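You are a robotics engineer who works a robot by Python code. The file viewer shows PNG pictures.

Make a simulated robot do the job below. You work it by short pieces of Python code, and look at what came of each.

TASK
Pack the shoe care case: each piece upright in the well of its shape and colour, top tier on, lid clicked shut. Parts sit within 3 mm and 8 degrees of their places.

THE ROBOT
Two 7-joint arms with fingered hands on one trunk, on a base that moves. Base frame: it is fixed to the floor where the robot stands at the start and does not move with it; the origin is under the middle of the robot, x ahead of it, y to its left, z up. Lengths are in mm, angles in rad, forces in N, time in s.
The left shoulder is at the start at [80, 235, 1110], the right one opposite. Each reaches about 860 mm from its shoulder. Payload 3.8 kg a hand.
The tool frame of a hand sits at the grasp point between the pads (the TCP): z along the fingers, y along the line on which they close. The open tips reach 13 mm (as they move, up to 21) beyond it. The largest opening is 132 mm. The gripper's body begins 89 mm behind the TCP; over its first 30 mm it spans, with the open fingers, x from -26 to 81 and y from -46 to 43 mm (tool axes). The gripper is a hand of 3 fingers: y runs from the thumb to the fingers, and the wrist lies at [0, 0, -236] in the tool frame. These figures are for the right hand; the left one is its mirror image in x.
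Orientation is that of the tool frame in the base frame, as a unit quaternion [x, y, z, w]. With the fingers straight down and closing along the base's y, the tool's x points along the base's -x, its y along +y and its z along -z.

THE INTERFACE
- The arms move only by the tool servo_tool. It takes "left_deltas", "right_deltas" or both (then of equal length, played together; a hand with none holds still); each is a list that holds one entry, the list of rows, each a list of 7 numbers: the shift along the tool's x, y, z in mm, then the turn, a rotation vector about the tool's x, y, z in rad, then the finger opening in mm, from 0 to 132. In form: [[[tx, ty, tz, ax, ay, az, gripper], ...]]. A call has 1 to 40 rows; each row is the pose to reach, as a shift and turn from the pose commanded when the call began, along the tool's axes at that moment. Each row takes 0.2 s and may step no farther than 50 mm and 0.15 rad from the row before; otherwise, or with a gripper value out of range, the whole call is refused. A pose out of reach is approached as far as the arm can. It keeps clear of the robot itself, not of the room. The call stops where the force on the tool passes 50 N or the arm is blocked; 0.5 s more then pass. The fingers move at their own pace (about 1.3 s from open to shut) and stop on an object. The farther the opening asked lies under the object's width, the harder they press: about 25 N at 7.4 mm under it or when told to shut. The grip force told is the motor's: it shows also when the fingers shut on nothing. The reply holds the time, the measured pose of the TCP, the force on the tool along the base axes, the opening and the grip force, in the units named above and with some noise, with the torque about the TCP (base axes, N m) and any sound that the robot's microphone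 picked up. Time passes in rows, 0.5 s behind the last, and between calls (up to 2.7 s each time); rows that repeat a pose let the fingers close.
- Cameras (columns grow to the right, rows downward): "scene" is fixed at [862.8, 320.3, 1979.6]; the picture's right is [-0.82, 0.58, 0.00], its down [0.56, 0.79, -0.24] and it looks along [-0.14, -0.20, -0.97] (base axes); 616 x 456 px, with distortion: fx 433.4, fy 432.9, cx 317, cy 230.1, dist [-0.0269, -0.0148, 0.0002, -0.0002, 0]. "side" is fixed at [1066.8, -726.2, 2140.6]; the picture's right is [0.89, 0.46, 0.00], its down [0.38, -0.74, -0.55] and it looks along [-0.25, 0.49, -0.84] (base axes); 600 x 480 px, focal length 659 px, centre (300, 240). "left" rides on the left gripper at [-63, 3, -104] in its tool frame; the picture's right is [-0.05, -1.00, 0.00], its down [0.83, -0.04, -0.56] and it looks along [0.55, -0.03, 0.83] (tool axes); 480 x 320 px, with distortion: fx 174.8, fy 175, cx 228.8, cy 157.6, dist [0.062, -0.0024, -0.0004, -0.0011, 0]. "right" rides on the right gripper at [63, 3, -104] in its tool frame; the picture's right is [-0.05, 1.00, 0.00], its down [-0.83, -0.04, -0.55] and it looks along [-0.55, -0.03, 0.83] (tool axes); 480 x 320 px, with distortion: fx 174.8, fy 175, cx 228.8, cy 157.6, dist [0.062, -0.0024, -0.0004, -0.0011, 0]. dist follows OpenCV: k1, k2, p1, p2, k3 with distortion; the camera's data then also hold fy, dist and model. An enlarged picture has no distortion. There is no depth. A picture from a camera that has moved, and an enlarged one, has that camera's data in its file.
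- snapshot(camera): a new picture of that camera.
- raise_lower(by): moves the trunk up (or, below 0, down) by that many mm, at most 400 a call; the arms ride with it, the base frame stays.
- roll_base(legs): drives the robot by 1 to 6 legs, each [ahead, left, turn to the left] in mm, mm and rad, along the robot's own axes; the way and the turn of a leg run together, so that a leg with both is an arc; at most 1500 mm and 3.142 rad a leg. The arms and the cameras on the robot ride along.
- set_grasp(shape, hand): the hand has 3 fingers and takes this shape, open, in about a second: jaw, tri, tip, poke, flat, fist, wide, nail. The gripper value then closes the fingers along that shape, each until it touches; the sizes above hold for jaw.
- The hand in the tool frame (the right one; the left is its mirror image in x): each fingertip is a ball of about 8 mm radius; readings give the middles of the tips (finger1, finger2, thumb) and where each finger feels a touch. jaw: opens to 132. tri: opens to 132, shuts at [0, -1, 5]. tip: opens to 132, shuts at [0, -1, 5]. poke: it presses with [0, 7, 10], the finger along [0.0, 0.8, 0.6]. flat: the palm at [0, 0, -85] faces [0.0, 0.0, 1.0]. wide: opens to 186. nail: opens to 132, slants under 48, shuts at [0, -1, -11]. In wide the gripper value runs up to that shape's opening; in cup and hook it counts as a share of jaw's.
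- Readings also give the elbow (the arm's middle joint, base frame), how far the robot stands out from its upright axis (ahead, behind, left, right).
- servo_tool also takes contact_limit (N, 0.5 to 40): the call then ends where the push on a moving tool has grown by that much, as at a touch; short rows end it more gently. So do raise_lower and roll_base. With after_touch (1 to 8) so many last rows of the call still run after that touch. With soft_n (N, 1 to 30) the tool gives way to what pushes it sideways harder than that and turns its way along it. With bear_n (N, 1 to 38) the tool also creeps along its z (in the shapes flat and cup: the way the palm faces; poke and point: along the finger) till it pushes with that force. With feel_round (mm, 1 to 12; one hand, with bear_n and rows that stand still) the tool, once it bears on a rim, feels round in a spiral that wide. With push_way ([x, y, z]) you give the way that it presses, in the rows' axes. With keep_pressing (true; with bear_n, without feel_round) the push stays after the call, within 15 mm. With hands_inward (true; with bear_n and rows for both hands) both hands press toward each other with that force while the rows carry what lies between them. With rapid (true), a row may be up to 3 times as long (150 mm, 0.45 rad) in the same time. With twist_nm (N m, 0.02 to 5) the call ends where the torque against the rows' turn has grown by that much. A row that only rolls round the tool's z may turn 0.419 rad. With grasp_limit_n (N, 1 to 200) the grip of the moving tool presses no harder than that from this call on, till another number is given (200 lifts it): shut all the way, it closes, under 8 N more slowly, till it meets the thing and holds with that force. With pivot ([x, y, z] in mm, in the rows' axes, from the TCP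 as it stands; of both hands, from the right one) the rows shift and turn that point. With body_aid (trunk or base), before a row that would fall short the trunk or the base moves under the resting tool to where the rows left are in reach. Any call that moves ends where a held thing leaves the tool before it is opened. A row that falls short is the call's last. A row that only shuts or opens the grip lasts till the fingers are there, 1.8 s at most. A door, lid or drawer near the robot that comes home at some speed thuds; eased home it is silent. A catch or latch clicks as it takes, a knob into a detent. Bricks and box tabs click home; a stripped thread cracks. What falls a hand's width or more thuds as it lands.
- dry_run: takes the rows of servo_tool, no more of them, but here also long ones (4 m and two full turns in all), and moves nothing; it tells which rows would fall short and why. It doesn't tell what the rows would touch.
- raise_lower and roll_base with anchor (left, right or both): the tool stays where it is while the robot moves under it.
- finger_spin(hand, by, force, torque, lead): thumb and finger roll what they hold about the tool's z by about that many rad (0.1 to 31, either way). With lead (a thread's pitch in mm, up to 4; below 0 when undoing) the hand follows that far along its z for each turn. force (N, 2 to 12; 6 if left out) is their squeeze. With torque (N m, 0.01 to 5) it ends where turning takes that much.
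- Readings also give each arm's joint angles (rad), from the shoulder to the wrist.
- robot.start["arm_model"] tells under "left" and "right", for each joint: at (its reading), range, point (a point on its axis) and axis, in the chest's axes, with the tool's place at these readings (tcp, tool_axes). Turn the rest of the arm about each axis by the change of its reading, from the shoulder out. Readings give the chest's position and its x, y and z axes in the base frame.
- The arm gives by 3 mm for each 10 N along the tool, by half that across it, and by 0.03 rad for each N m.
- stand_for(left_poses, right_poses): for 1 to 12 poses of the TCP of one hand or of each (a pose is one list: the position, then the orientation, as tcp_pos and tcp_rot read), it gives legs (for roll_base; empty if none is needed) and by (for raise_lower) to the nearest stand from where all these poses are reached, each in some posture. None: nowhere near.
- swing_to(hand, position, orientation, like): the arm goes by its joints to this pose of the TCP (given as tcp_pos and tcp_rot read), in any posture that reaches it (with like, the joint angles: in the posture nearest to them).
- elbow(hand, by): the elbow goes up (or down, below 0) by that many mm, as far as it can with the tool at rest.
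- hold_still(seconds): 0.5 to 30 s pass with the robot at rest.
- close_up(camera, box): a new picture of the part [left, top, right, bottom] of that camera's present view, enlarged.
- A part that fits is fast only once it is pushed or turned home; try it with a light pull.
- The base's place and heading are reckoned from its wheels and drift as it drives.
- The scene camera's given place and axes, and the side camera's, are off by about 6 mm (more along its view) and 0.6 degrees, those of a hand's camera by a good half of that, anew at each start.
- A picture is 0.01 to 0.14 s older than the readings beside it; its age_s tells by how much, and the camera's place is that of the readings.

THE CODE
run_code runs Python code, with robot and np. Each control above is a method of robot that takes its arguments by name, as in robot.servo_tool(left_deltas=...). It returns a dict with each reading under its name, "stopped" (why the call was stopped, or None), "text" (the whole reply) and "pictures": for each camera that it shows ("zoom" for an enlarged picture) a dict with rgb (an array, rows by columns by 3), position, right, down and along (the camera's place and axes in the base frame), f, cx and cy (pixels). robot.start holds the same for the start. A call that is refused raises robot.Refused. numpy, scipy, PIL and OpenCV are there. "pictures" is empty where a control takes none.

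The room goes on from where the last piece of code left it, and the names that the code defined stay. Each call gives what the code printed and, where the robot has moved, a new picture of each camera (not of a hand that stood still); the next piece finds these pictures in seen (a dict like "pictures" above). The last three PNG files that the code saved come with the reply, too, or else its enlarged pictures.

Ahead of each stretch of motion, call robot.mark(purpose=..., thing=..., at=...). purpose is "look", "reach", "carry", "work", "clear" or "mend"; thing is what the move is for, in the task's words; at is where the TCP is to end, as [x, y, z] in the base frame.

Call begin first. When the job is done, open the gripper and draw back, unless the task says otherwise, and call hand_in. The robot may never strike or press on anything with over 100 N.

Request:
begin()

```text
The code runs in /workdir/runs/start0.
clock: 0.0
left_tcp_pos: [514.1, 257.2, 1081.3]
left_tcp_rot: [-0.001, 1.0, 0.0, 0.0]
left_contact_force: [0.0, -0.2, 0.0]
left_wrist_torque: [0.0, 0.0, 0.01]
left_width: 131.8
left_finger_force: 0.0
left_shape: jaw
left_fingertips: [[-12.8, 74.7, 5.1], [12.3, 74.0, 5.5], [0.1, -74.9, 4.0]]
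left_joint angles: [1.969, 1.234, -0.93, 1.56, 1.785, -2.011, 2.431]
left_elbow: [320.5, 438.1, 1184.8]
right_tcp_pos: [405.6, -169.8, 1081.8]
right_tcp_rot: [-0.001, 1.0, 0.001, 0.0]
right_contact_force: [-0.5, 0.2, 0.0]
right_wrist_torque: [0.02, 0.02, 0.0]
right_width: 131.8
right_finger_force: 0.1
right_shape: jaw
right_fingertips: [[12.0, 74.5, 5.3], [-11.6, 74.1, 4.4], [-0.5, -75.6, 3.7]]
right_joint angles: [1.97, 1.18, -0.806, 1.976, 1.998, -1.99, -0.188]
right_elbow: [327.8, -428.3, 1187.4]
trunk travel left (down, up): [-400.0, 82.0]
robot x, y, heading: [1.0, 2.9, -0.002]
stands out: [602.0, 280.0, 513.0, 500.0]
chest position: [33.2, -0.5, 1100.5]
chest axes: [[0.9148, 0.0, -0.4039], [0.0, 1.0, 0.0], [0.4039, 0.0, 0.9148]]
at 0 s; pictures: scene, right, left, side
```

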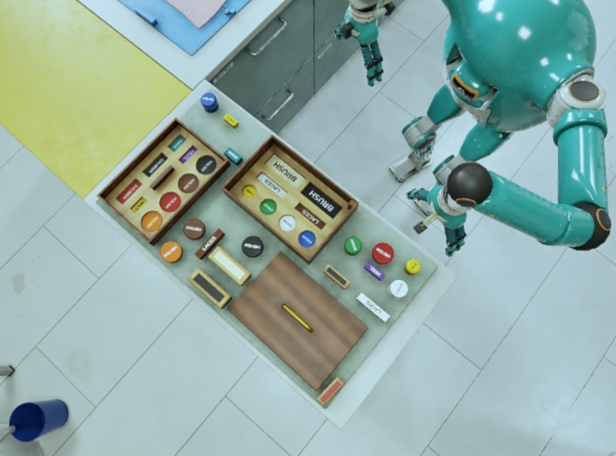

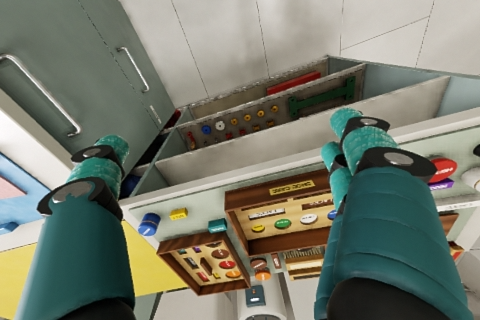

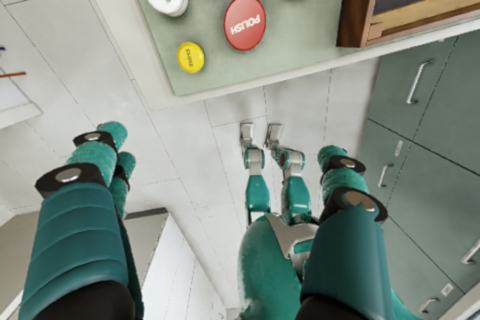

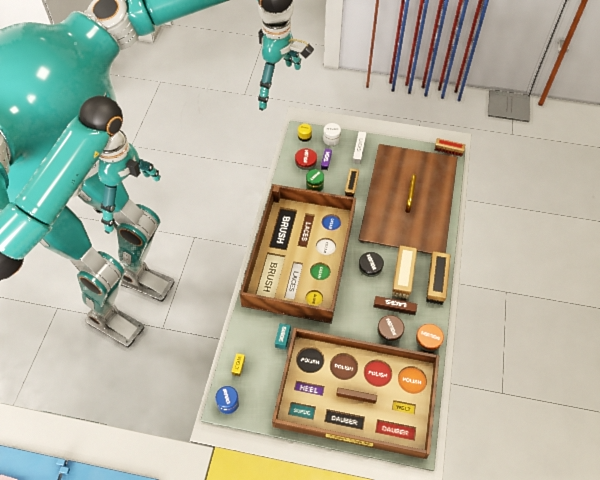

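```python
from PIL import Image
print(robot.start.keys())
print(robot.start['arm_model'])
def save(p,name):
    Image.fromarray(np.asarray(p['rgb']).astype(np.uint8)).save(name)
r=robot.close_up(camera='scene',box=[80,70,450,430])
print(r['text'])
z=r['pictures']['zoom']; print(z['rgb'].shape,{k:v for k,v in z.items() if k!='rgb'})
save(z,'a.png')
r=robot.close_up(camera='side',box=[190,100,490,480])
z=r['pictures']['zoom']; print(z['rgb'].shape,{k:v for k,v in z.items() if k!='rgb'})
save(z,'b.png')
```

```text
dict_keys(['stopped', 'text', 'clock', 'left_tcp_pos', 'left_tcp_rot', 'left_contact_force', 'left_wrist_torque', 'left_width', 'left_finger_force', 'left_shape', 'left_fingertips', 'left_joint angles', 'left_elbow', 'right_tcp_pos', 'right_tcp_rot', 'right_contact_force', 'right_wrist_torque', 'right_width', 'right_finger_force', 'right_shape', 'right_fingertips', 'right_joint angles', 'right_elbow', 'trunk travel left (down, up)', 'robot x, y, heading', 'stands out', 'chest position', 'chest axes', 'pictures', 'arm_model'])
{'left': {'at': [1.96821, 1.23395, -0.93078, 1.5605, 1.786, -2.0101, 2.43124], 'range': [[-1.15192, 2.96706], [-0.40143, 2.56563], [-2.56563, 2.56563], [0.03491, 2.51327], [-2.86234, 2.86234], [-2.00713, 2.00713], [-3.00197, 3.00197]], 'point': [[20.0, 173.9, 0.0], [38.8, 234.5, 27.0], [91.8, 302.3, 71.3], [226.3, 439.8, 193.0], [277.6, 395.4, 266.1], [352.3, 256.8, 393.2], [374.5, 256.8, 342.9]], 'axis': [[0.0, -0.9553, -0.2955], [-0.387, -0.2725, 0.8809], [-0.5483, -0.7, -0.4575], [0.7531, -0.1756, -0.634], [-0.3691, 0.685, -0.6281], [-0.6928, -0.6533, -0.3053], [-0.4037, 0.0006, 0.9149]], 'slides': [False, False, False, False, False, False, False], 'tcp': [447.7, 256.7, 177.0], 'tool_axes': [[-0.9149, -0.0015, -0.4037], [-0.0012, 1.0, -0.0012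], [0.4037, -0.0006, -0.9149]]}, 'right': {'at': [1.96995, 1.18037, -0.80687, 1.97571, 1.9991, -1.9895, -0.1885], 'range': [[-1.15192, 2.96706], [-0.40143, 2.56563], [-2.56563, 2.56563], [0.03491, 2.51327], [-2.86234, 2.86234], [-2.00713, 2.00713], [-3.00197, 3.00197]], 'point': [[20.0, -173.9, 0.0], [38.8, -234.5, 27.1], [95.5, -298.7, 72.0], [235.2, -428.0, 196.9], [253.3, -352.5, 259.5], [252.0, -171.0, 348.9], [274.1, -171.0, 298.6]], 'axis': [[0.0, -0.9553, 0.2955], [0.3887, -0.2723, -0.8802], [0.5867, -0.6634, 0.4643], [-0.7721, -0.2855, 0.5677], [-0.0068, 0.8971, 0.4419], [0.8987, -0.1883, 0.3961], [0.4034, 0.0006, -0.915]], 'slides': [False, False, False, False, False, False, False], 'tcp': [347.3, -170.9, 132.7], 'tool_axes': [[-0.915, 0.0009, -0.4034], [0.0006, 1.0, 0.0009], [0.4034, 0.0006, -0.915]]}}
1.24 times; it has an f, cx and cy of its own
(456, 616, 3) {'position': array([ 862.8,  320.3, 1979.6]), 'right': array([-0.8159,  0.5782,  0.    ]), 'down': array([ 0.5606,  0.7912, -0.2443]), 'along': array([-0.1412, -0.1993, -0.9697]), 'f': 538.7, 'cx': 374.4, 'cy': 202.2, 'age_s': 0.029}
(480, 600, 3) {'position': array([1066.8, -726.2, 2140.6]), 'right': array([0.8903, 0.4553, 0.    ]), 'down': array([ 0.3807, -0.7445, -0.5484]), 'along': array([-0.2497,  0.4883, -0.8362]), 'f': 832.9, 'cx': 249.5, 'cy': 176.8, 'age_s': 0.023}
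at 0 s; pictures: a.png, b.png
```

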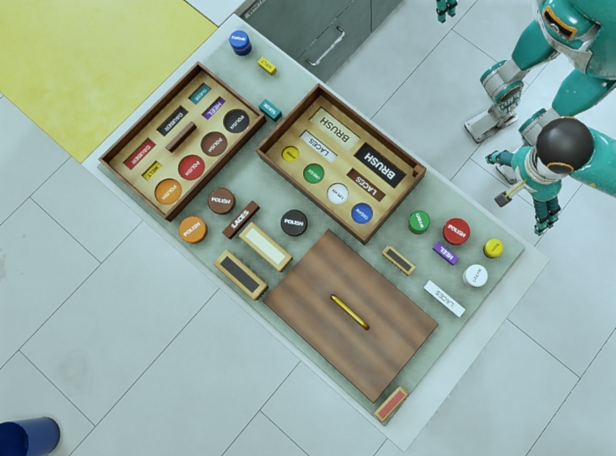

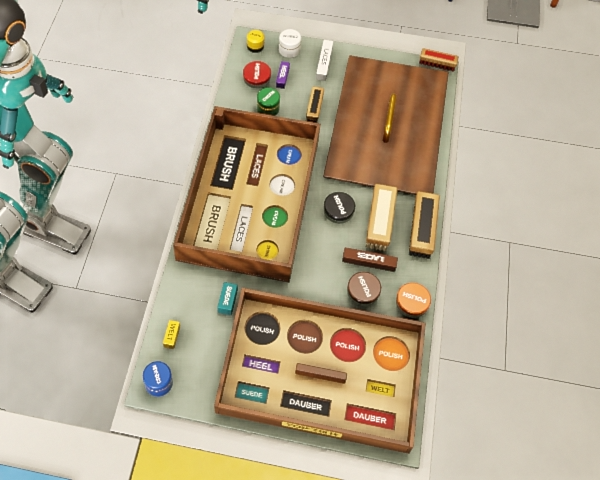

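```python
import pickle, os
Z={}
def zoom(cam,box,name,show=True):
    r=robot.close_up(camera=cam,box=box)
    z=r['pictures']['zoom']; Z[name]=z
    if show: save(z,name+'.png')
    return z
zoom('scene',[215,130,365,270],'sc_case')
zoom('side',[225,175,375,330],'sd_case')
zoom('side',[265,315,455,470],'sd_tier')
for k in Z: print(k,Z[k]['rgb'].shape,Z[k]['f'])
```

```text
sc_case (456, 616, 3) 1405.7
sd_case (480, 600, 3) 2042.0
sd_tier (480, 600, 3) 2042.0
at 0 s; pictures: sc_case.png, sd_case.png, sd_tier.png
```

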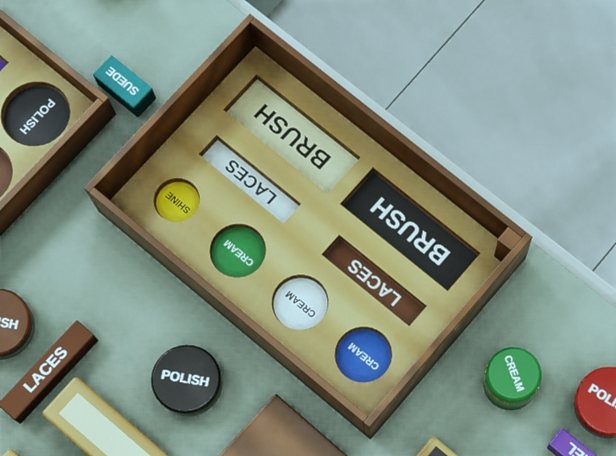

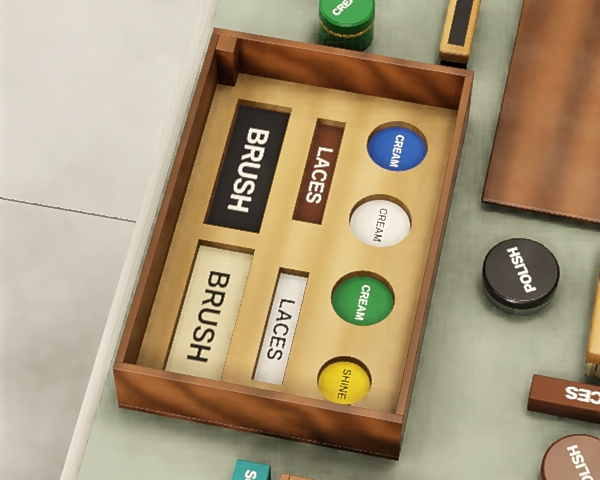

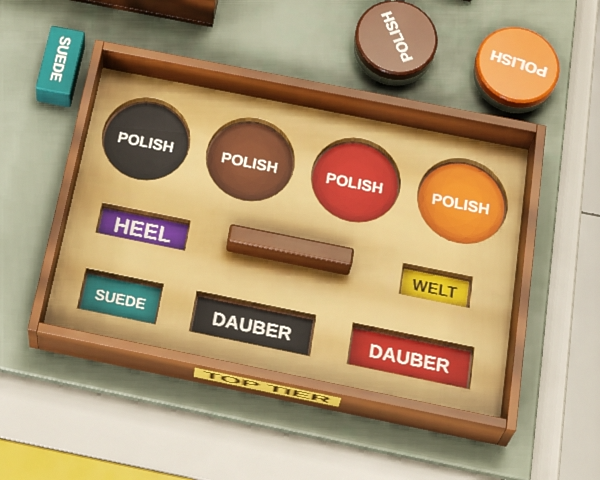

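```python
zoom('side',[280,110,400,206],'sd_left')
zoom('side',[345,130,485,255],'sd_lid')
zoom('side',[345,235,475,355],'sd_mid')
```

```text
at 0 s; pictures: sd_left.png, sd_lid.png, sd_mid.png
```

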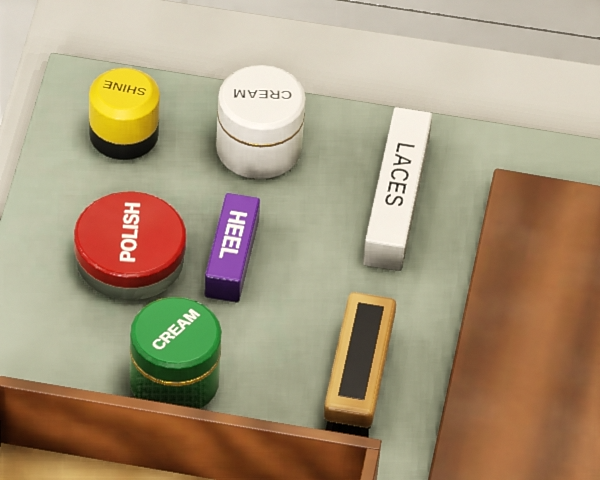

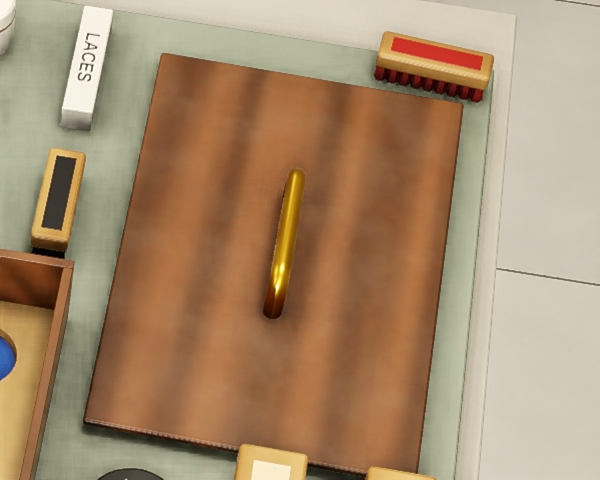

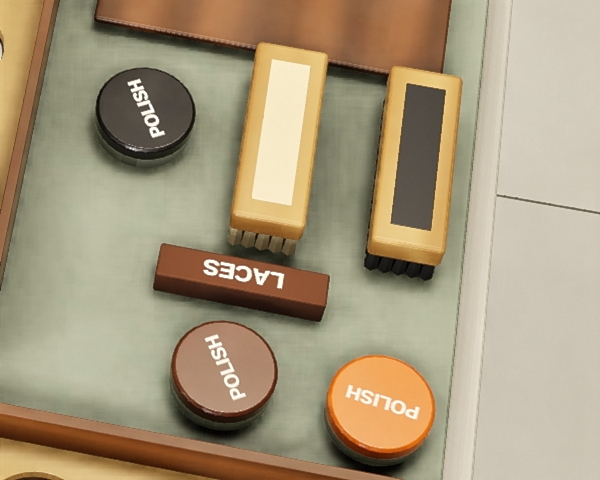

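```python
zoom('scene',[315,225,435,325],'sc_left')
zoom('scene',[150,205,290,315],'sc_mid')
zoom('scene',[88,85,258,250],'sc_tier')
```

```text
at 0 s; pictures: sc_left.png, sc_mid.png, sc_tier.png
```

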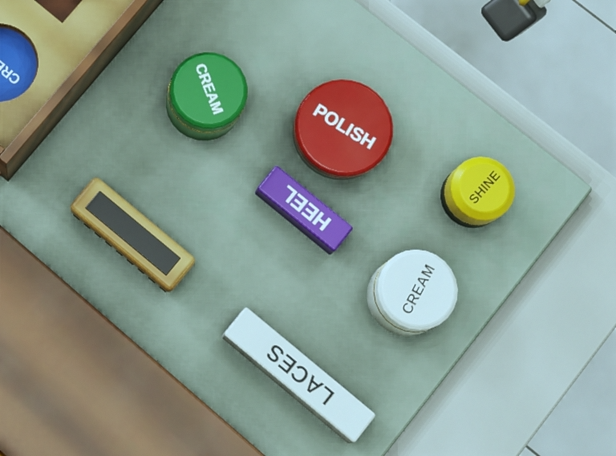

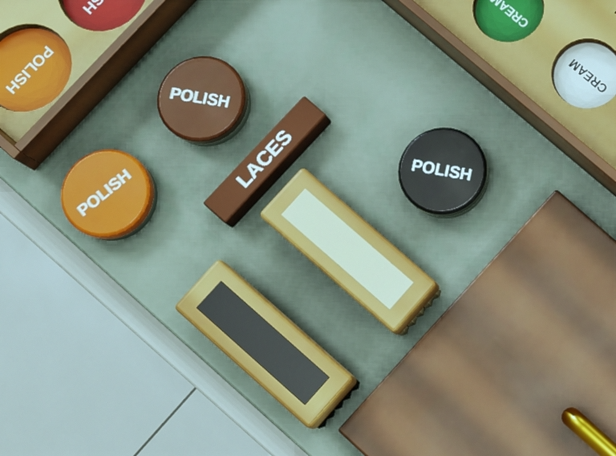

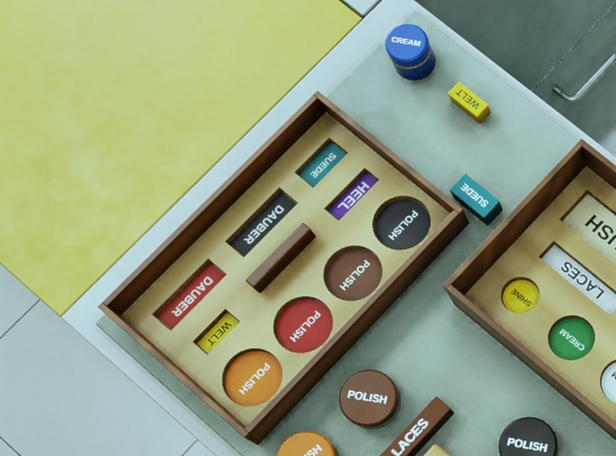

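```python
zoom('scene',[220,245,380,412],'sc_lid')
zoom('side',[200,310,320,425],'sd_right')
zoom('right',[130,160,370,320],'r_0')
```

```text
at 0 s; pictures: sc_lid.png, sd_right.png, r_0.png
```

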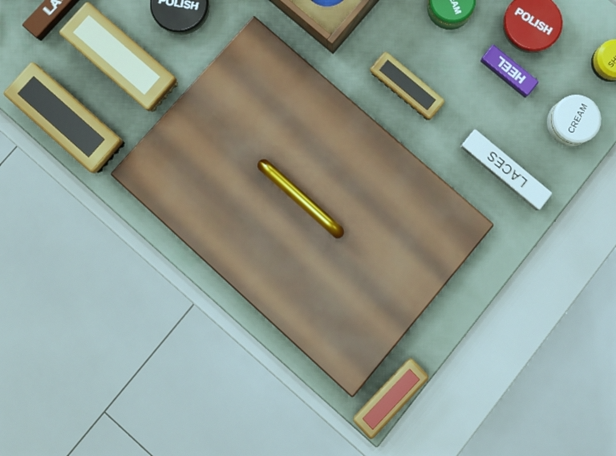

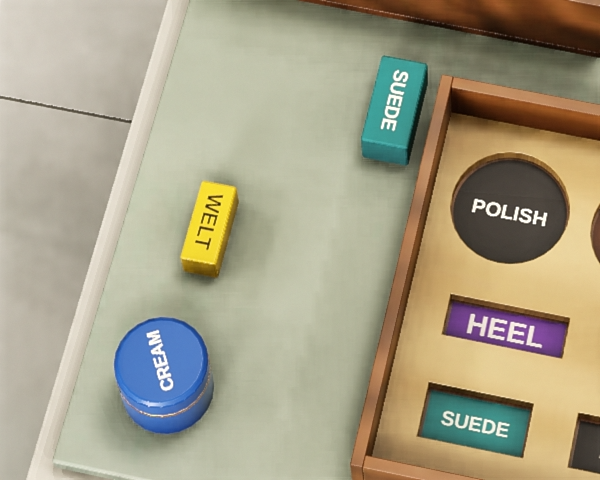

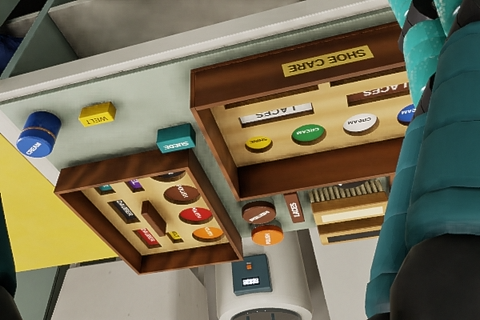

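```python
def ray(p,u,v):
    d=np.asarray(p['along'])+np.asarray(p['right'])*(u-p['cx'])/p['f']+np.asarray(p['down'])*(v-p['cy'])/p['f']
    return np.asarray(p['position'],float),d/np.linalg.norm(d)
def tri(obs):
    A=np.zeros((3,3));b=np.zeros(3);rs=[]
    for n,u,v in obs:
        o,d=ray(Z[n],u,v);M=np.eye(3)-np.outer(d,d);A+=M;b+=M@o;rs.append((o,M))
    X=np.linalg.solve(A,b)
    return X.round(1),[round(np.linalg.norm(M@(X-o)),1) for o,M in rs]
for a,b in [((532,236),(214,28)),((370,428),(474,69)),((85,188),(402,425)),((250,14),(113,364))]:
    print('case',tri([('sc_case',*a),('sd_case',*b)]))
for a,b in [((467,210),(96,41)),((248,437),(547,124)),((99,307),(514,431)),((318,92),(27,332))]:
    print('tier',tri([('sc_tier',*a),('sd_tier',*b)]))
for a,b in [((493,225),(162,53)),((353,396),(463,102)),((254,16),(84,421))]:
    print('lid',tri([('sc_lid',*a),('sd_lid',*b)]))
print('mat',tri([('sc_left',591,189),('sd_left',49,54)]))
zoom('side',[255,175,315,223],'sd_key')
zoom('scene',[320,180,380,225],'sc_key')
zoom('side',[260,385,360,465],'sd_tierc')
```

```text
case (array([572.7, 102.5, 911.1]), [np.float64(3.2), np.float64(3.2)])
case (array([766.8, 155.1, 914.7]), [np.float64(3.9), np.float64(3.9)])
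case (array([ 843.8, -137.1,  911.6]), [np.float64(1.2), np.float64(1.2)])
case (array([ 649.9, -186.4,  914.3]), [np.float64(2.4), np.float64(2.4)])
tier (array([ 783.2, -198.2,  891.9]), [np.float64(0.2), np.float64(0.2)])
tier (array([1074.1, -120.3,  899.4]), [np.float64(0.1), np.float64(0.1)])
tier (array([1126.5, -315.2,  898.8]), [np.float64(0.7), np.float64(0.7)])
tier (array([ 837. , -393.9,  893.5]), [np.float64(0.6), np.float64(0.6)])
lid (array([737.5, 371.7, 866.9]), [np.float64(5.0), np.float64(5.0)])
lid (array([929.9, 418. , 872.6]), [np.float64(4.3), np.float64(4.3)])
lid (array([809.6,  80.8, 866.7]), [np.float64(2.8), np.float64(2.8)])
mat (array([490.8, 352. , 849.5]), [np.float64(5.6), np.float64(5.6)])
at 0 s; pictures: sd_key.png, sc_key.png, sd_tierc.png
```

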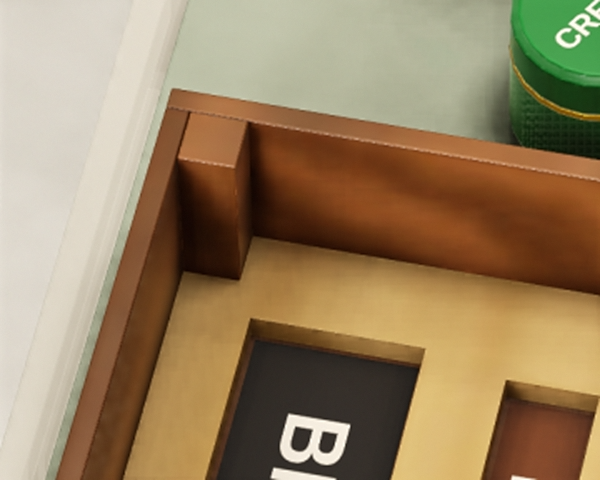

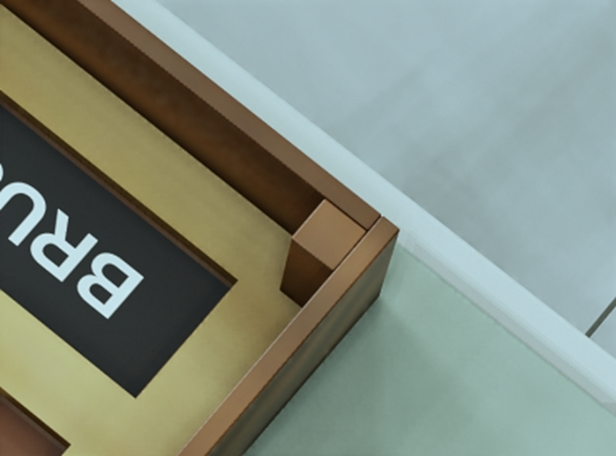

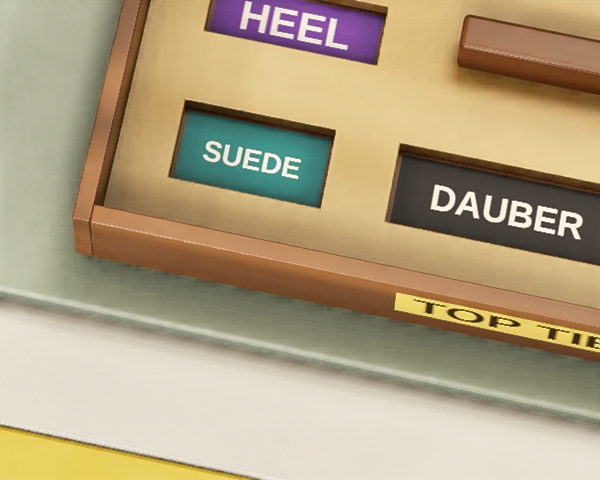

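```python
import cv2
from scipy.spatial.transform import Rotation as Rot
TH=np.radians(14.8)
def RZ(a): return np.array([[np.cos(a),-np.sin(a),0],[np.sin(a),np.cos(a),0],[0,0,1.]])
def proj(p,X):
    X=np.asarray(X,float)-np.asarray(p['position'])
    x=X@np.asarray(p['right']);y=X@np.asarray(p['down']);z=X@np.asarray(p['along'])
    x=x/z;y=y/z
    if 'dist' in p and p['dist'] is not None:
        k1,k2,p1,p2,k3=p['dist'];r2=x*x+y*y;s=1+k1*r2+k2*r2*r2+k3*r2**3
        x,y=x*s+2*p1*x*y+p2*(r2+2*x*x),y*s+p1*(r2+2*y*y)+2*p2*x*y
    return np.stack([p['cx']+p['f']*x,p['cy']+p.get('fy',p['f'])*y],-1)
def ortho(p,z,u0,u1,v0,v1,s,grid=100):
    # up = +u, left = +v
    us=np.arange(u1,u0,-1/s);vs=np.arange(v1,v0,-1/s)
    U,V=np.meshgrid(us,vs,indexing='ij')
    X=np.stack([U,V,np.full_like(U,z)],-1)@RZ(TH).T
    q=proj(p,X).astype(np.float32)
    im=cv2.remap(np.asarray(p['rgb']).astype(np.uint8),q[...,0],q[...,1],cv2.INTER_CUBIC)
    if grid:
        for u in np.arange(np.ceil(u0/grid)*grid,u1,grid):
            r=int((u1-u)*s);cv2.line(im,(0,r),(im.shape[1],r),(255,0,255),1);cv2.putText(im,str(int(u)),(2,r-2),0,0.4,(255,0,0),1)
        for v in np.arange(np.ceil(v0/grid)*grid,v1,grid):
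            c=int((v1-v)*s);cv2.line(im,(c,0),(c,im.shape[0]),(255,0,255),1);cv2.putText(im,str(int(v)),(c+2,12),0,0.4,(255,0,0),1)
    return im
P0=robot.start['pictures']
print({k:v for k,v in P0['scene'].items() if k!='rgb'})
print({k:v for k,v in P0['left'].items() if k!='rgb'})
Image.fromarray(ortho(P0['scene'],870,0,1100,-900,400,0.8)).save('a.png')
Image.fromarray(ortho(P0['scene'],0,-300,1100,-1000,400,0.6)).save('b.png')
zoom('side',[40,180,280,372],'sd_feet')
```

```text
{'position': array([ 862.8,  320.3, 1979.6]), 'right': array([-0.8159,  0.5782,  0.    ]), 'down': array([ 0.5606,  0.7912, -0.2443]), 'along': array([-0.1412, -0.1993, -0.9697]), 'f': 433.4, 'cx': 317.0, 'cy': 230.1, 'fy': 432.9, 'dist': array([-0.0269, -0.0148,  0.0002, -0.0002,  0.    ]), 'model': 'radial', 'age_s': 0.029}
{'position': array([ 576.8,  260.5, 1184.6]), 'right': array([ 5.430e-02, -9.986e-01,  2.000e-04]), 'down': array([-0.8311, -0.045 ,  0.5543]), 'along': array([-0.5535, -0.0303, -0.8323]), 'f': 174.8, 'cx': 228.8, 'cy': 157.6, 'fy': 175.0, 'dist': array([ 0.062 , -0.0024, -0.0004, -0.0011,  0.    ]), 'model': 'radial', 'age_s': 0.03}
at 0 s; pictures: a.png, b.png, sd_feet.png
```

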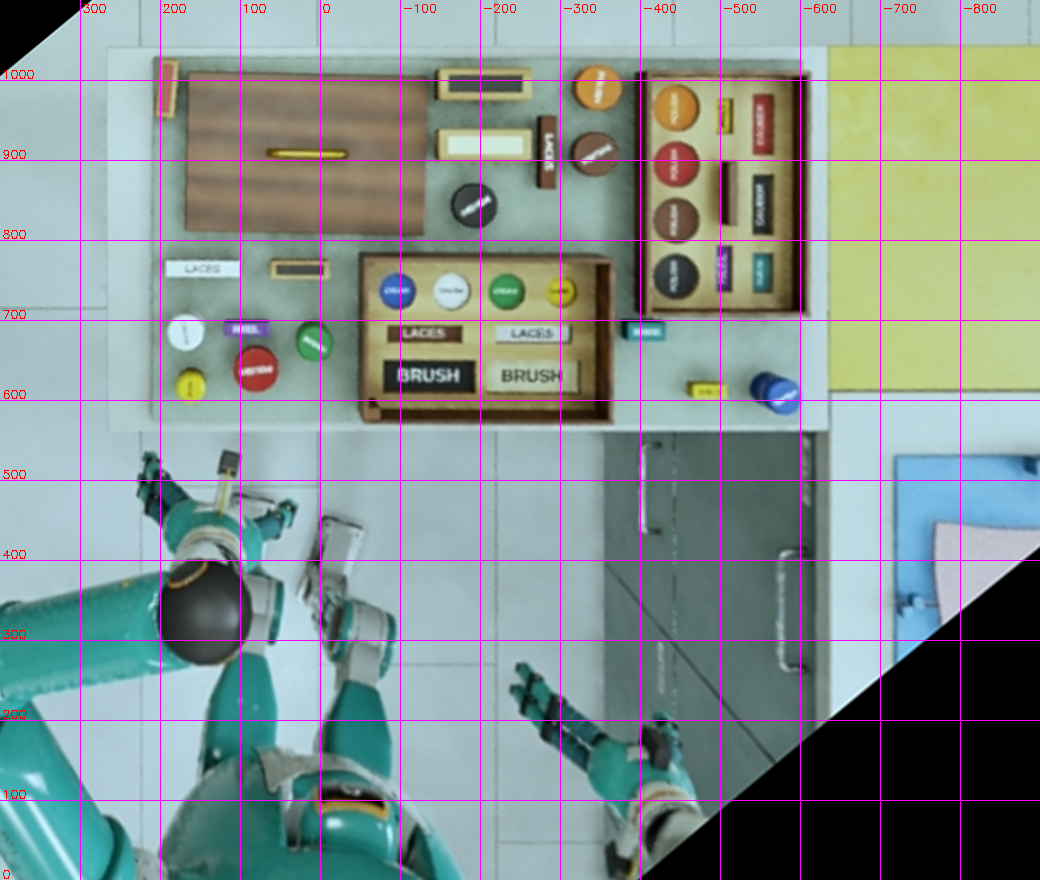

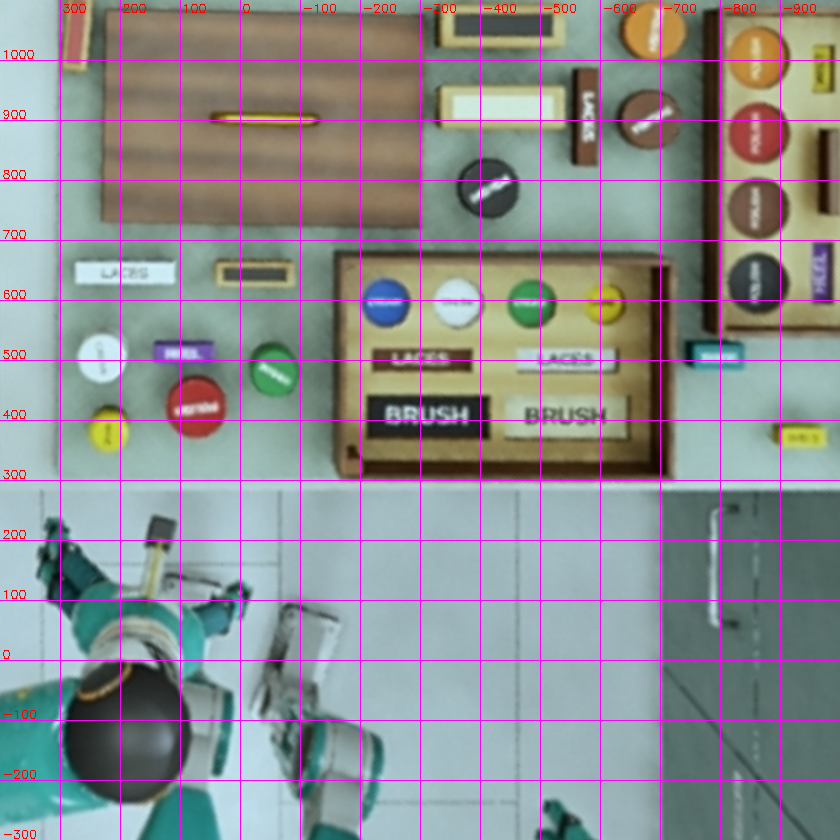

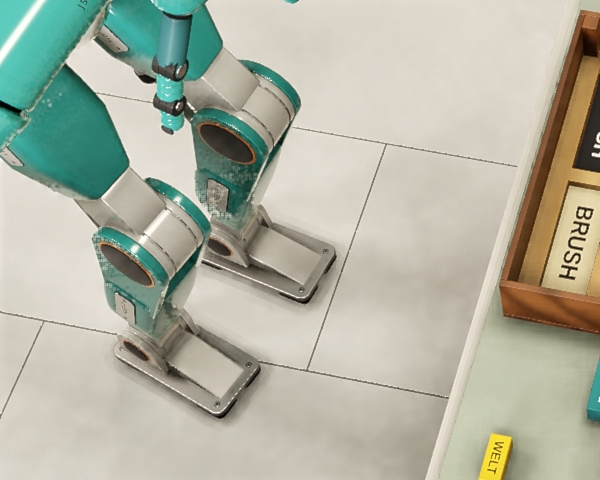

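```python
zoom('side',[225,0,355,120],'sd_lh')
zoom('side',[70,120,200,240],'sd_rh')
zoom('scene',[395,160,505,265],'sc_lh')
```

```text
at 0 s; pictures: sd_lh.png, sd_rh.png, sc_lh.png
```

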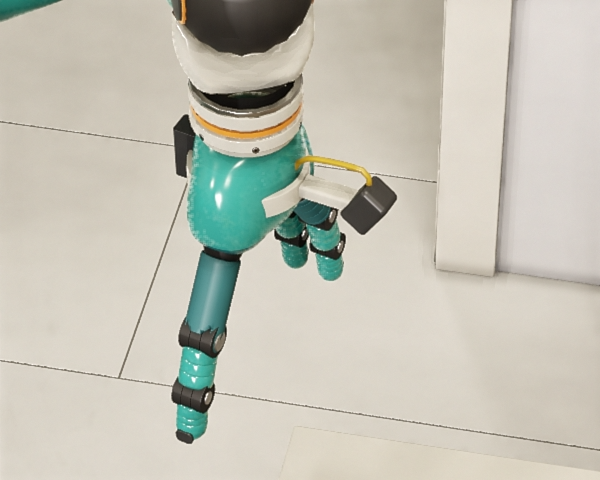

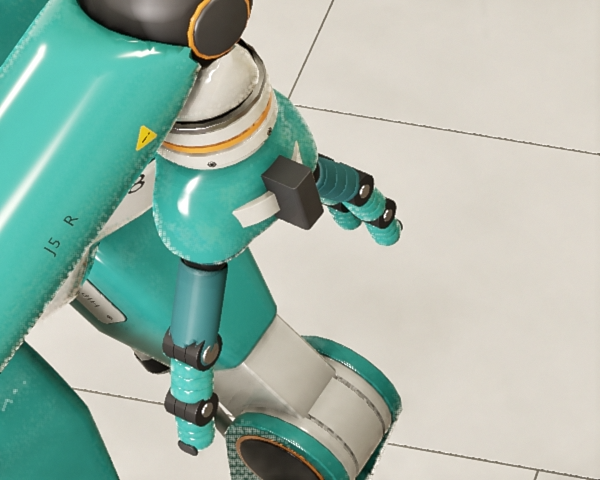

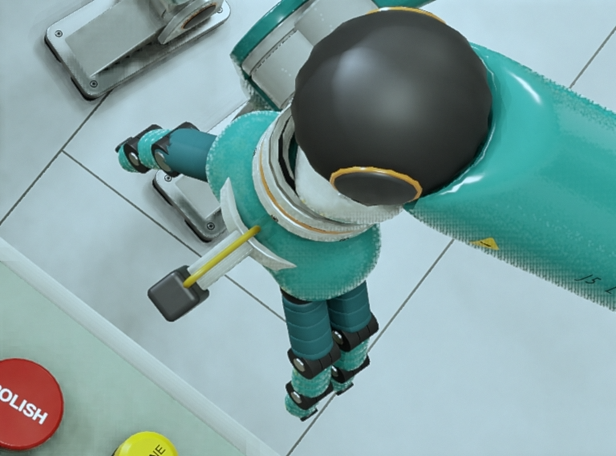

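```python
import time
def T2B(X): return np.asarray(X,float)@RZ(TH).T
def B2T(X): return np.asarray(X,float)@RZ(TH)
def mosaic(cam,box,zf):
    """undistorted high-res virtual picture from tiles"""
    W,H={'scene':(616,456),'side':(600,480),'left':(480,320),'right':(480,320)}[cam]
    w,h=W/zf,H/zf
    nx=max(1,int(np.ceil((box[2]-box[0]-w)/(w*0.85)))+1);ny=max(1,int(np.ceil((box[3]-box[1]-h)/(h*0.85)))+1)
    tiles=[]
    for y in np.linspace(box[1],max(box[1],box[3]-h),ny):
        for x in np.linspace(box[0],max(box[0],box[2]-w),nx):
            x=min(x,W-w);y=min(y,H-h)
            tiles.append(robot.close_up(camera=cam,box=[float(x),float(y),float(x+w),float(y+h)])['pictures']['zoom'])
    f=np.median([t['f'] for t in tiles])
    x0=min(-t['cx']/t['f'] for t in tiles);x1=max((W-t['cx'])/t['f'] for t in tiles)
    y0=min(-t['cy']/t['f'] for t in tiles);y1=max((H-t['cy'])/t['f'] for t in tiles)
    MW,MH=int((x1-x0)*f),int((y1-y0)*f);cx,cy=-x0*f,-y0*f
    acc=np.zeros((MH,MW,3),np.float32);ws=np.zeros((MH,MW),np.float32)
    wt=np.minimum.outer(np.minimum(np.arange(H)+1,H-np.arange(H)),np.minimum(np.arange(W)+1,W-np.arange(W))).astype(np.float32)**2
    for t in tiles:
        s=f/t['f'];M=np.array([[s,0,cx-s*t['cx']],[0,s,cy-s*t['cy']]])
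        wv=cv2.warpAffine(wt,M,(MW,MH));acc+=cv2.warpAffine(np.asarray(t['rgb']).astype(np.float32),M,(MW,MH),flags=cv2.INTER_CUBIC,borderMode=cv2.BORDER_REPLICATE)*wv[...,None];ws+=wv
    out={k:np.mean([t[k] for t in tiles],0) for k in('position','right','down','along')}
    out.update(rgb=np.clip(acc/np.maximum(ws,1e-6)[...,None],0,255).astype(np.uint8),f=f,cx=cx,cy=cy,cam=cam,n=len(tiles),
       spread=np.std([t['position'] for t in tiles],0))
    return out
t0=time.time()
Z['SC']=mosaic('scene',[88,80,445,415],6);print(time.time()-t0,Z['SC']['n'],Z['SC']['rgb'].shape)
Z['SD']=mosaic('side',[195,112,475,475],6);print(time.time()-t0,Z['SD']['n'],Z['SD']['rgb'].shape)
Image.fromarray(ortho(Z['SC'],875,550,1050,-640,240,1.8,0)).save('a.png')
Image.fromarray(ortho(Z['SD'],875,550,1050,-640,240,1.8,0)).save('b.png')
```

```text
32.80763006210327 24 (2020, 2150, 3)
61.795339584350586 24 (2178, 1680, 3)
at 0 s; pictures: a.png, b.png
```

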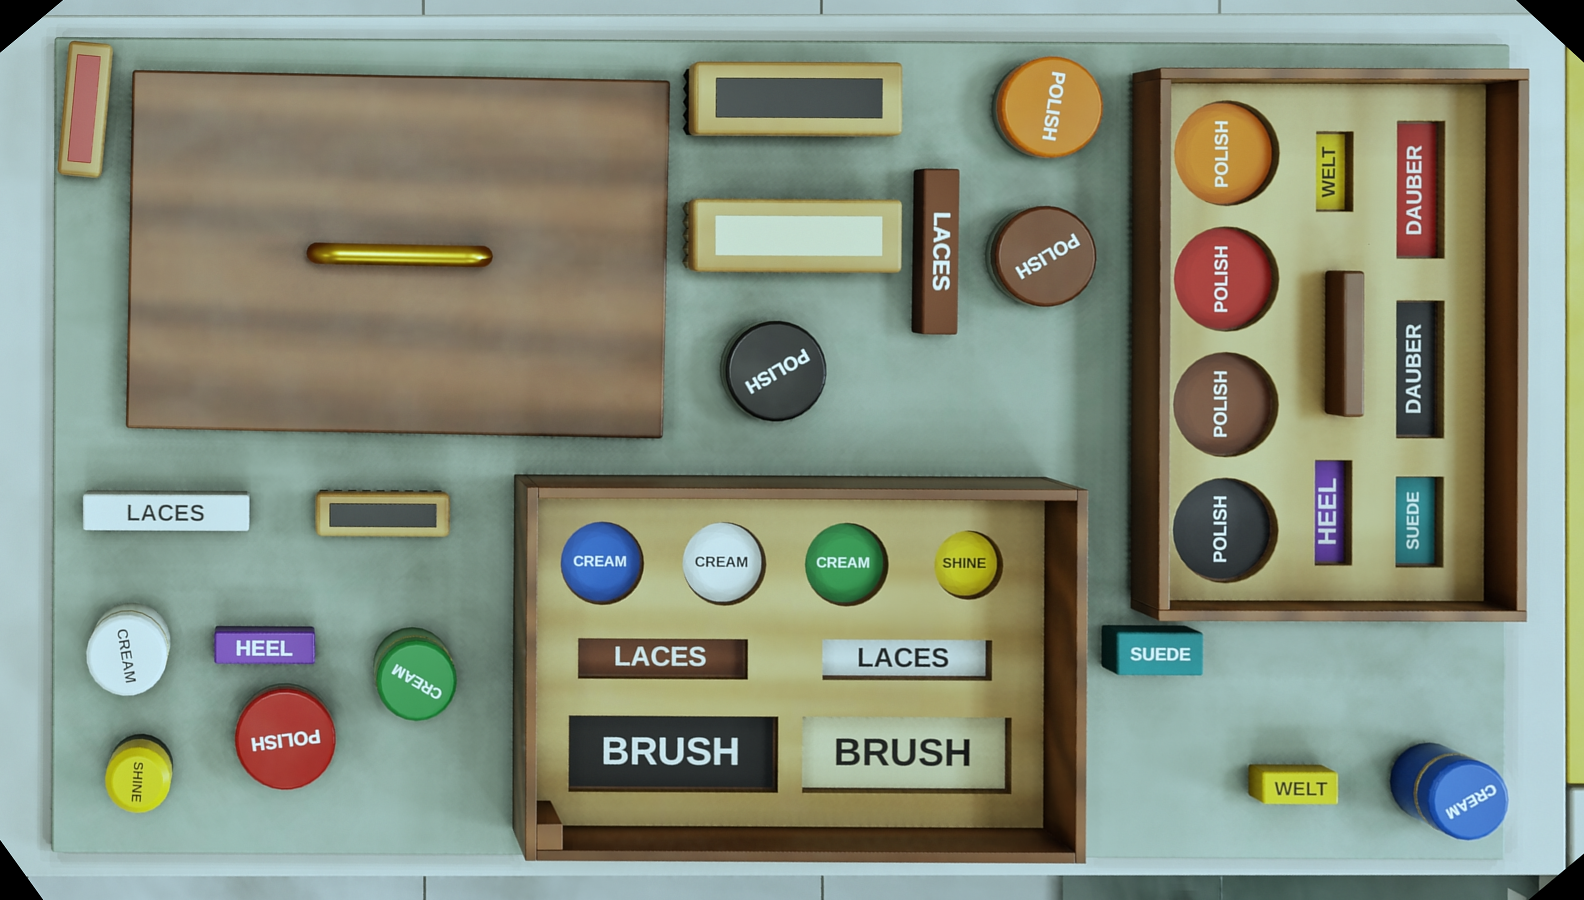

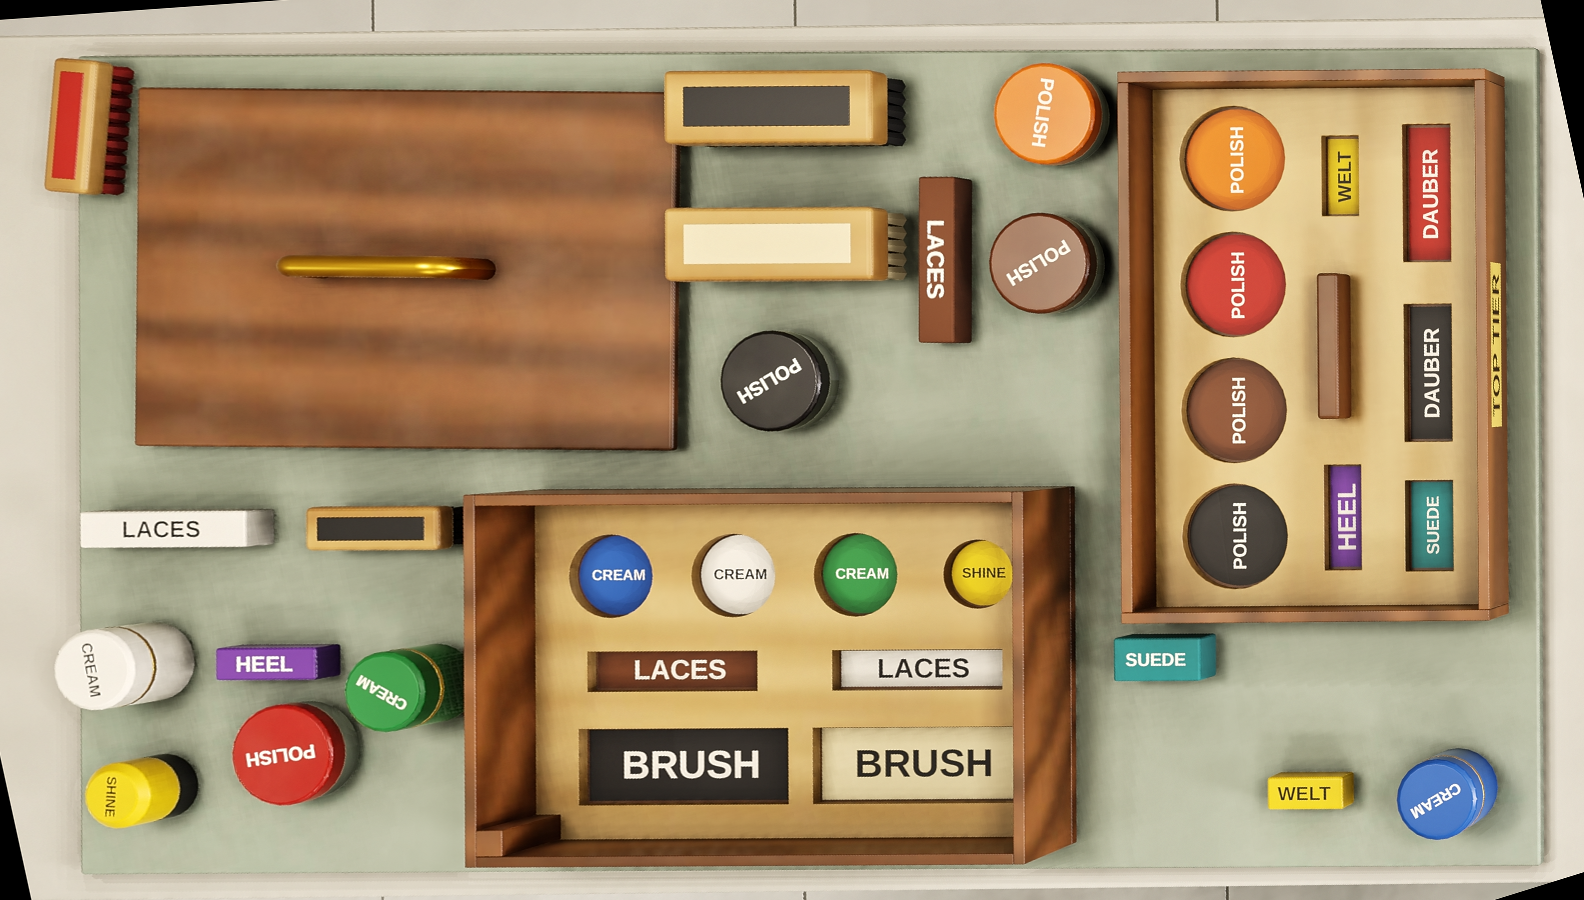

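```python
from scipy.optimize import least_squares
F0=dict(
dauber_r=((86,109),(68,125),(34,9)),laces_w=((165,513),(161,529),(7,26)),dauber_k=((382,515),(371,528),(9,33)),
cream_w=((126,655),(91,670),(16,7)),heel=((264,648),(264,664),(7,18)),cream_g=((416,682),(381,692),(11,15)),
polish_r=((285,740),(280,756),(9,21)),shine=((138,781),(111,797),(13,6)),brush_k=((799,98),(766,106),(14,50)),
brush_c=((799,235),(767,244),(14,50)),laces_b=((941,252),(935,259),(25,7)),polish_k=((777,371),(769,381),(14,19)),
polish_o=((1053,106),(1043,113),(21,9)),polish_b=((1047,256),(1038,263),(14,19)),suede=((1160,654),(1156,660),(7,19)),
welt=((1301,789),(1304,794),(6,16)),cream_b=((1471,803),(1435,801),(11,15)),
w_cream_b=((600,561),(618,575),(6,16)),w_cream_w=((721,562),(740,574),(6,16)),w_cream_g=((843,563),(862,574),(6,16)),
w_shine=((964,563),(984,573),(6,13)),w_laces_b=((660,657),(680,670),(7,28)),w_laces_w=((903,658),(923,669),(7,28)),
w_brush_k=((670,752),(691,765),(11,41)),w_brush_c=((903,753),(924,764),(11,41)),
w_polish_o=((1221,154),(1237,160),(21,7)),w_polish_r=((1221,279),(1238,285),(21,7)),w_polish_b=((1220,404),(1239,410),(21,7)),
w_polish_k=((1220,529),(1240,535),(21,7)),w_welt=((1329,171),(1345,177),(16,5)),w_heel=((1327,511),(1347,517),(21,6)),
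w_dauber_r=((1414,190),(1431,194),(28,6)),w_dauber_k=((1413,369),(1432,373),(28,6)),w_suede=((1413,520),(1433,525),(18,6)))
def o2px(name,c,r): return proj(Z[name],T2B([1050-r/1.8,240-c/1.8,875]))
def patch(p,X,hu,hv,s=4,yaw=0.):
    us=np.arange(-int(hu*s),int(hu*s)+1)[::-1]/s;vs=np.arange(-int(hv*s),int(hv*s)+1)[::-1]/s
    U,V=np.meshgrid(us,vs,indexing='ij')
    W=np.stack([U,V,0*U],-1)@RZ(TH+yaw).T+X
    q=proj(p,W).astype(np.float32)
    return cv2.remap(p['rgb'],q[...,0],q[...,1],cv2.INTER_CUBIC)
def gray(im): return cv2.GaussianBlur(im.astype(np.float32).mean(2),(0,0),1.0)
def match(tmpl,p,X,hu,hv,m,s=4,yaw=0.):
    im=patch(p,X,hu+m,hv+m,s,yaw)
    R=cv2.matchTemplate(gray(im),gray(tmpl),cv2.TM_CCOEFF_NORMED)
    r,c=np.unravel_index(R.argmax(),R.shape);sc=R[r,c]
    if not(0<r<R.shape[0]-1 and 0<c<R.shape[1]-1): return None,0
    dr=.5*(R[r-1,c]-R[r+1,c])/(R[r-1,c]-2*sc+R[r+1,c]);dc=.5*(R[r,c-1]-R[r,c+1])/(R[r,c-1]-2*sc+R[r,c+1])
    d=np.array([-(r+dr-(R.shape[0]-1)/2)/s,-(c+dc-(R.shape[1]-1)/2)/s,0])
    return X+RZ(TH+yaw)@d,float(sc)
def onplane(p,px,z):
    o,d=ray(p,*px);return o+d*(z-o[2])/d[2]
FE={};OBS={'SC':{},'SD':{}}
for k,(a,b,h) in F0.items():
    pa,pb=o2px('SC',*a),o2px('SD',*b)
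    X,_=tri([('SC',*pa),('SD',*pb)])
    Xa=onplane(Z['SC'],pa,X[2]);Xb=onplane(Z['SD'],pb,X[2])
    t=patch(Z['SC'],Xa,*h)
    Xm,sc=match(t,Z['SD'],Xb,*h,3)
    OBS['SC'][k]=pa;OBS['SD'][k]=proj(Z['SD'],Xm)
    X,e=tri([('SC',*pa),('SD',*OBS['SD'][k])])
    FE[k]=dict(X=X,h=h)
    print(k,B2T(X).round(1),e[0],round(sc,2))
```

```text
dauber_r [984.  191.5 885.4] 4.8 0.81
laces_w [760.6 148.6 876.4] 4.6 0.98
dauber_k [760.9  28.5 882. ] 4.0 0.98
cream_w [685.8 168.9 896.2] 4.7 0.99
heel [685.4  93.7 873.3] 4.3 0.98
cream_g [672.   10.7 896.2] 3.8 0.98
polish_r [635.   82.1 876.6] 4.2 0.98
shine [615.5 162.9 890.1] 4.6 0.98
brush_k [ 991.4 -198.3  895.4] 2.7 0.97
brush_c [ 916.7 -198.5  894.7] 2.7 0.98
laces_b [ 907.7 -281.4  878.5] 2.3 0.99
polish_k [ 841.4 -190.2  879.8] 2.8 0.99
polish_o [ 988.8 -342.2  881.7] 1.9 0.98
polish_b [ 905.9 -339.4  880.5] 2.0 0.98
suede [ 685.6 -403.2  877.8] 1.6 0.98
welt [ 609.9 -483.9  872.9] 1.2 0.98
cream_b [ 609.2 -564.5  896. ] 0.7 0.98
w_cream_b [732.9 -95.3 862. ] 3.4 0.98
w_cream_w [ 732.8 -163.3  862.1] 3.0 0.98
w_cream_g [ 732.6 -231.9  862.2] 2.6 0.98
w_shine [ 732.9 -300.   862.1] 2.3 0.95
w_laces_b [ 679.  -129.1  861.3] 3.1 0.98
w_laces_w [ 679.3 -265.9  861.5] 2.4 0.98
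w_brush_k [ 625.4 -134.9  860.6] 3.1 0.98
w_brush_c [ 625.6 -266.1  860.9] 2.4 0.98
w_polish_o [ 963.4 -442.9  865.2] 1.5 0.99
w_polish_r [ 893.4 -443.3  864.4] 1.4 0.99
w_polish_b [ 823.2 -443.3  863.3] 1.5 0.99
w_polish_k [ 752.9 -443.8  862.5] 1.4 0.98
w_welt [ 954.3 -503.5  865.1] 1.1 0.99
w_heel [ 763.5 -503.7  862.6] 1.1 0.98
w_dauber_r [ 943.9 -551.3  865. ] 0.8 0.97
w_dauber_k [ 843.5 -551.5  863.7] 0.8 0.98
w_suede [ 758.6 -552.1  862.6] 0.8 0.98
at 0 s; pictures: none, as the robot has not moved
```

```python
zoom('scene',[380,0,616,200],'sc_body')
zoom('side',[0,0,300,360],'sd_body')
AM=robot.start['arm_model']
ST=dict(robot.start)
def upd(r):
    for k,v in r.items():
        if k not in('pictures','text'): ST[k]=v
    return r
def fk(hand,q,cp=None,ca=None):
    m=AM[hand];R=np.eye(3);t=np.zeros(3);pts=[];axs=[]
    for i in range(7):
        a=np.array(m['axis'][i]);a=a/np.linalg.norm(a);p=np.array(m['point'][i])
        pts.append(R@p+t);axs.append(R@a)
        Ri=Rot.from_rotvec(a*(q[i]-m['at'][i])).as_matrix()
        t=R@(p-Ri@p)+t;R=R@Ri
    P=R@np.array(m['tcp'])+t;A=R@np.array(m['tool_axes']).T
    cp=np.array(ST['chest position']) if cp is None else cp
    C=np.array(ST['chest axes']).T if ca is None else ca
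    return C@P+cp,C@A,np.array(pts)@C.T+cp,np.array(axs)@C.T
for h in('left','right'):
    P,A,pts,axs=fk(h,ST[h+'_joint angles']);print(P.round(1),A.round(3),pts.round(0))
    print(np.linalg.norm(pts[1]-pts[3]),np.linalg.norm(pts[5]-pts[3]))
def quat(psi,tilt=None):
    R=RZ(psi)@np.diag([-1.,1,-1]);return Rot.from_matrix(R).as_quat()
for u in (1000,):
  r=robot.stand_for(right_poses=[list(T2B([990,-345,875]))+list(quat(TH)),list(T2B([945,-550,875]))+list(quat(TH)),list(T2B([610,-565,875]))+list(quat(TH))],
                  left_poses=[list(T2B([990,-198,885]))+list(quat(TH-np.pi/2)),list(T2B([985,190,875]))+list(quat(TH-np.pi))])
  print(r['text'])
```

```text
[ 514.4  256.4 1082.2] [[-1.    -0.002  0.001]
 [-0.002  1.    -0.   ]
 [-0.001 -0.    -1.   ]] [[  51.  173. 1092.]
 [  80.  234. 1110.]
 [ 146.  302. 1129.]
 [ 318.  439. 1186.]
 [ 395.  395. 1232.]
 [ 514.  256. 1319.]
 [ 514.  256. 1264.]]
323.8209114543871 299.0730985474766
[ 404.6 -171.4 1081.8] [[-1.     0.001  0.001]
 [ 0.001  1.     0.   ]
 [-0.001  0.    -1.   ]] [[  51. -174. 1092.]
 [  80. -235. 1110.]
 [ 150. -299. 1128.]
 [ 328. -428. 1186.]
 [ 370. -353. 1236.]
 [ 404. -171. 1318.]
 [ 404. -171. 1263.]]
323.8006552900505 299.0570338181992
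legs: None
by: None
at 0 s; pictures: scene, side, sc_body.png, sd_body.png
```

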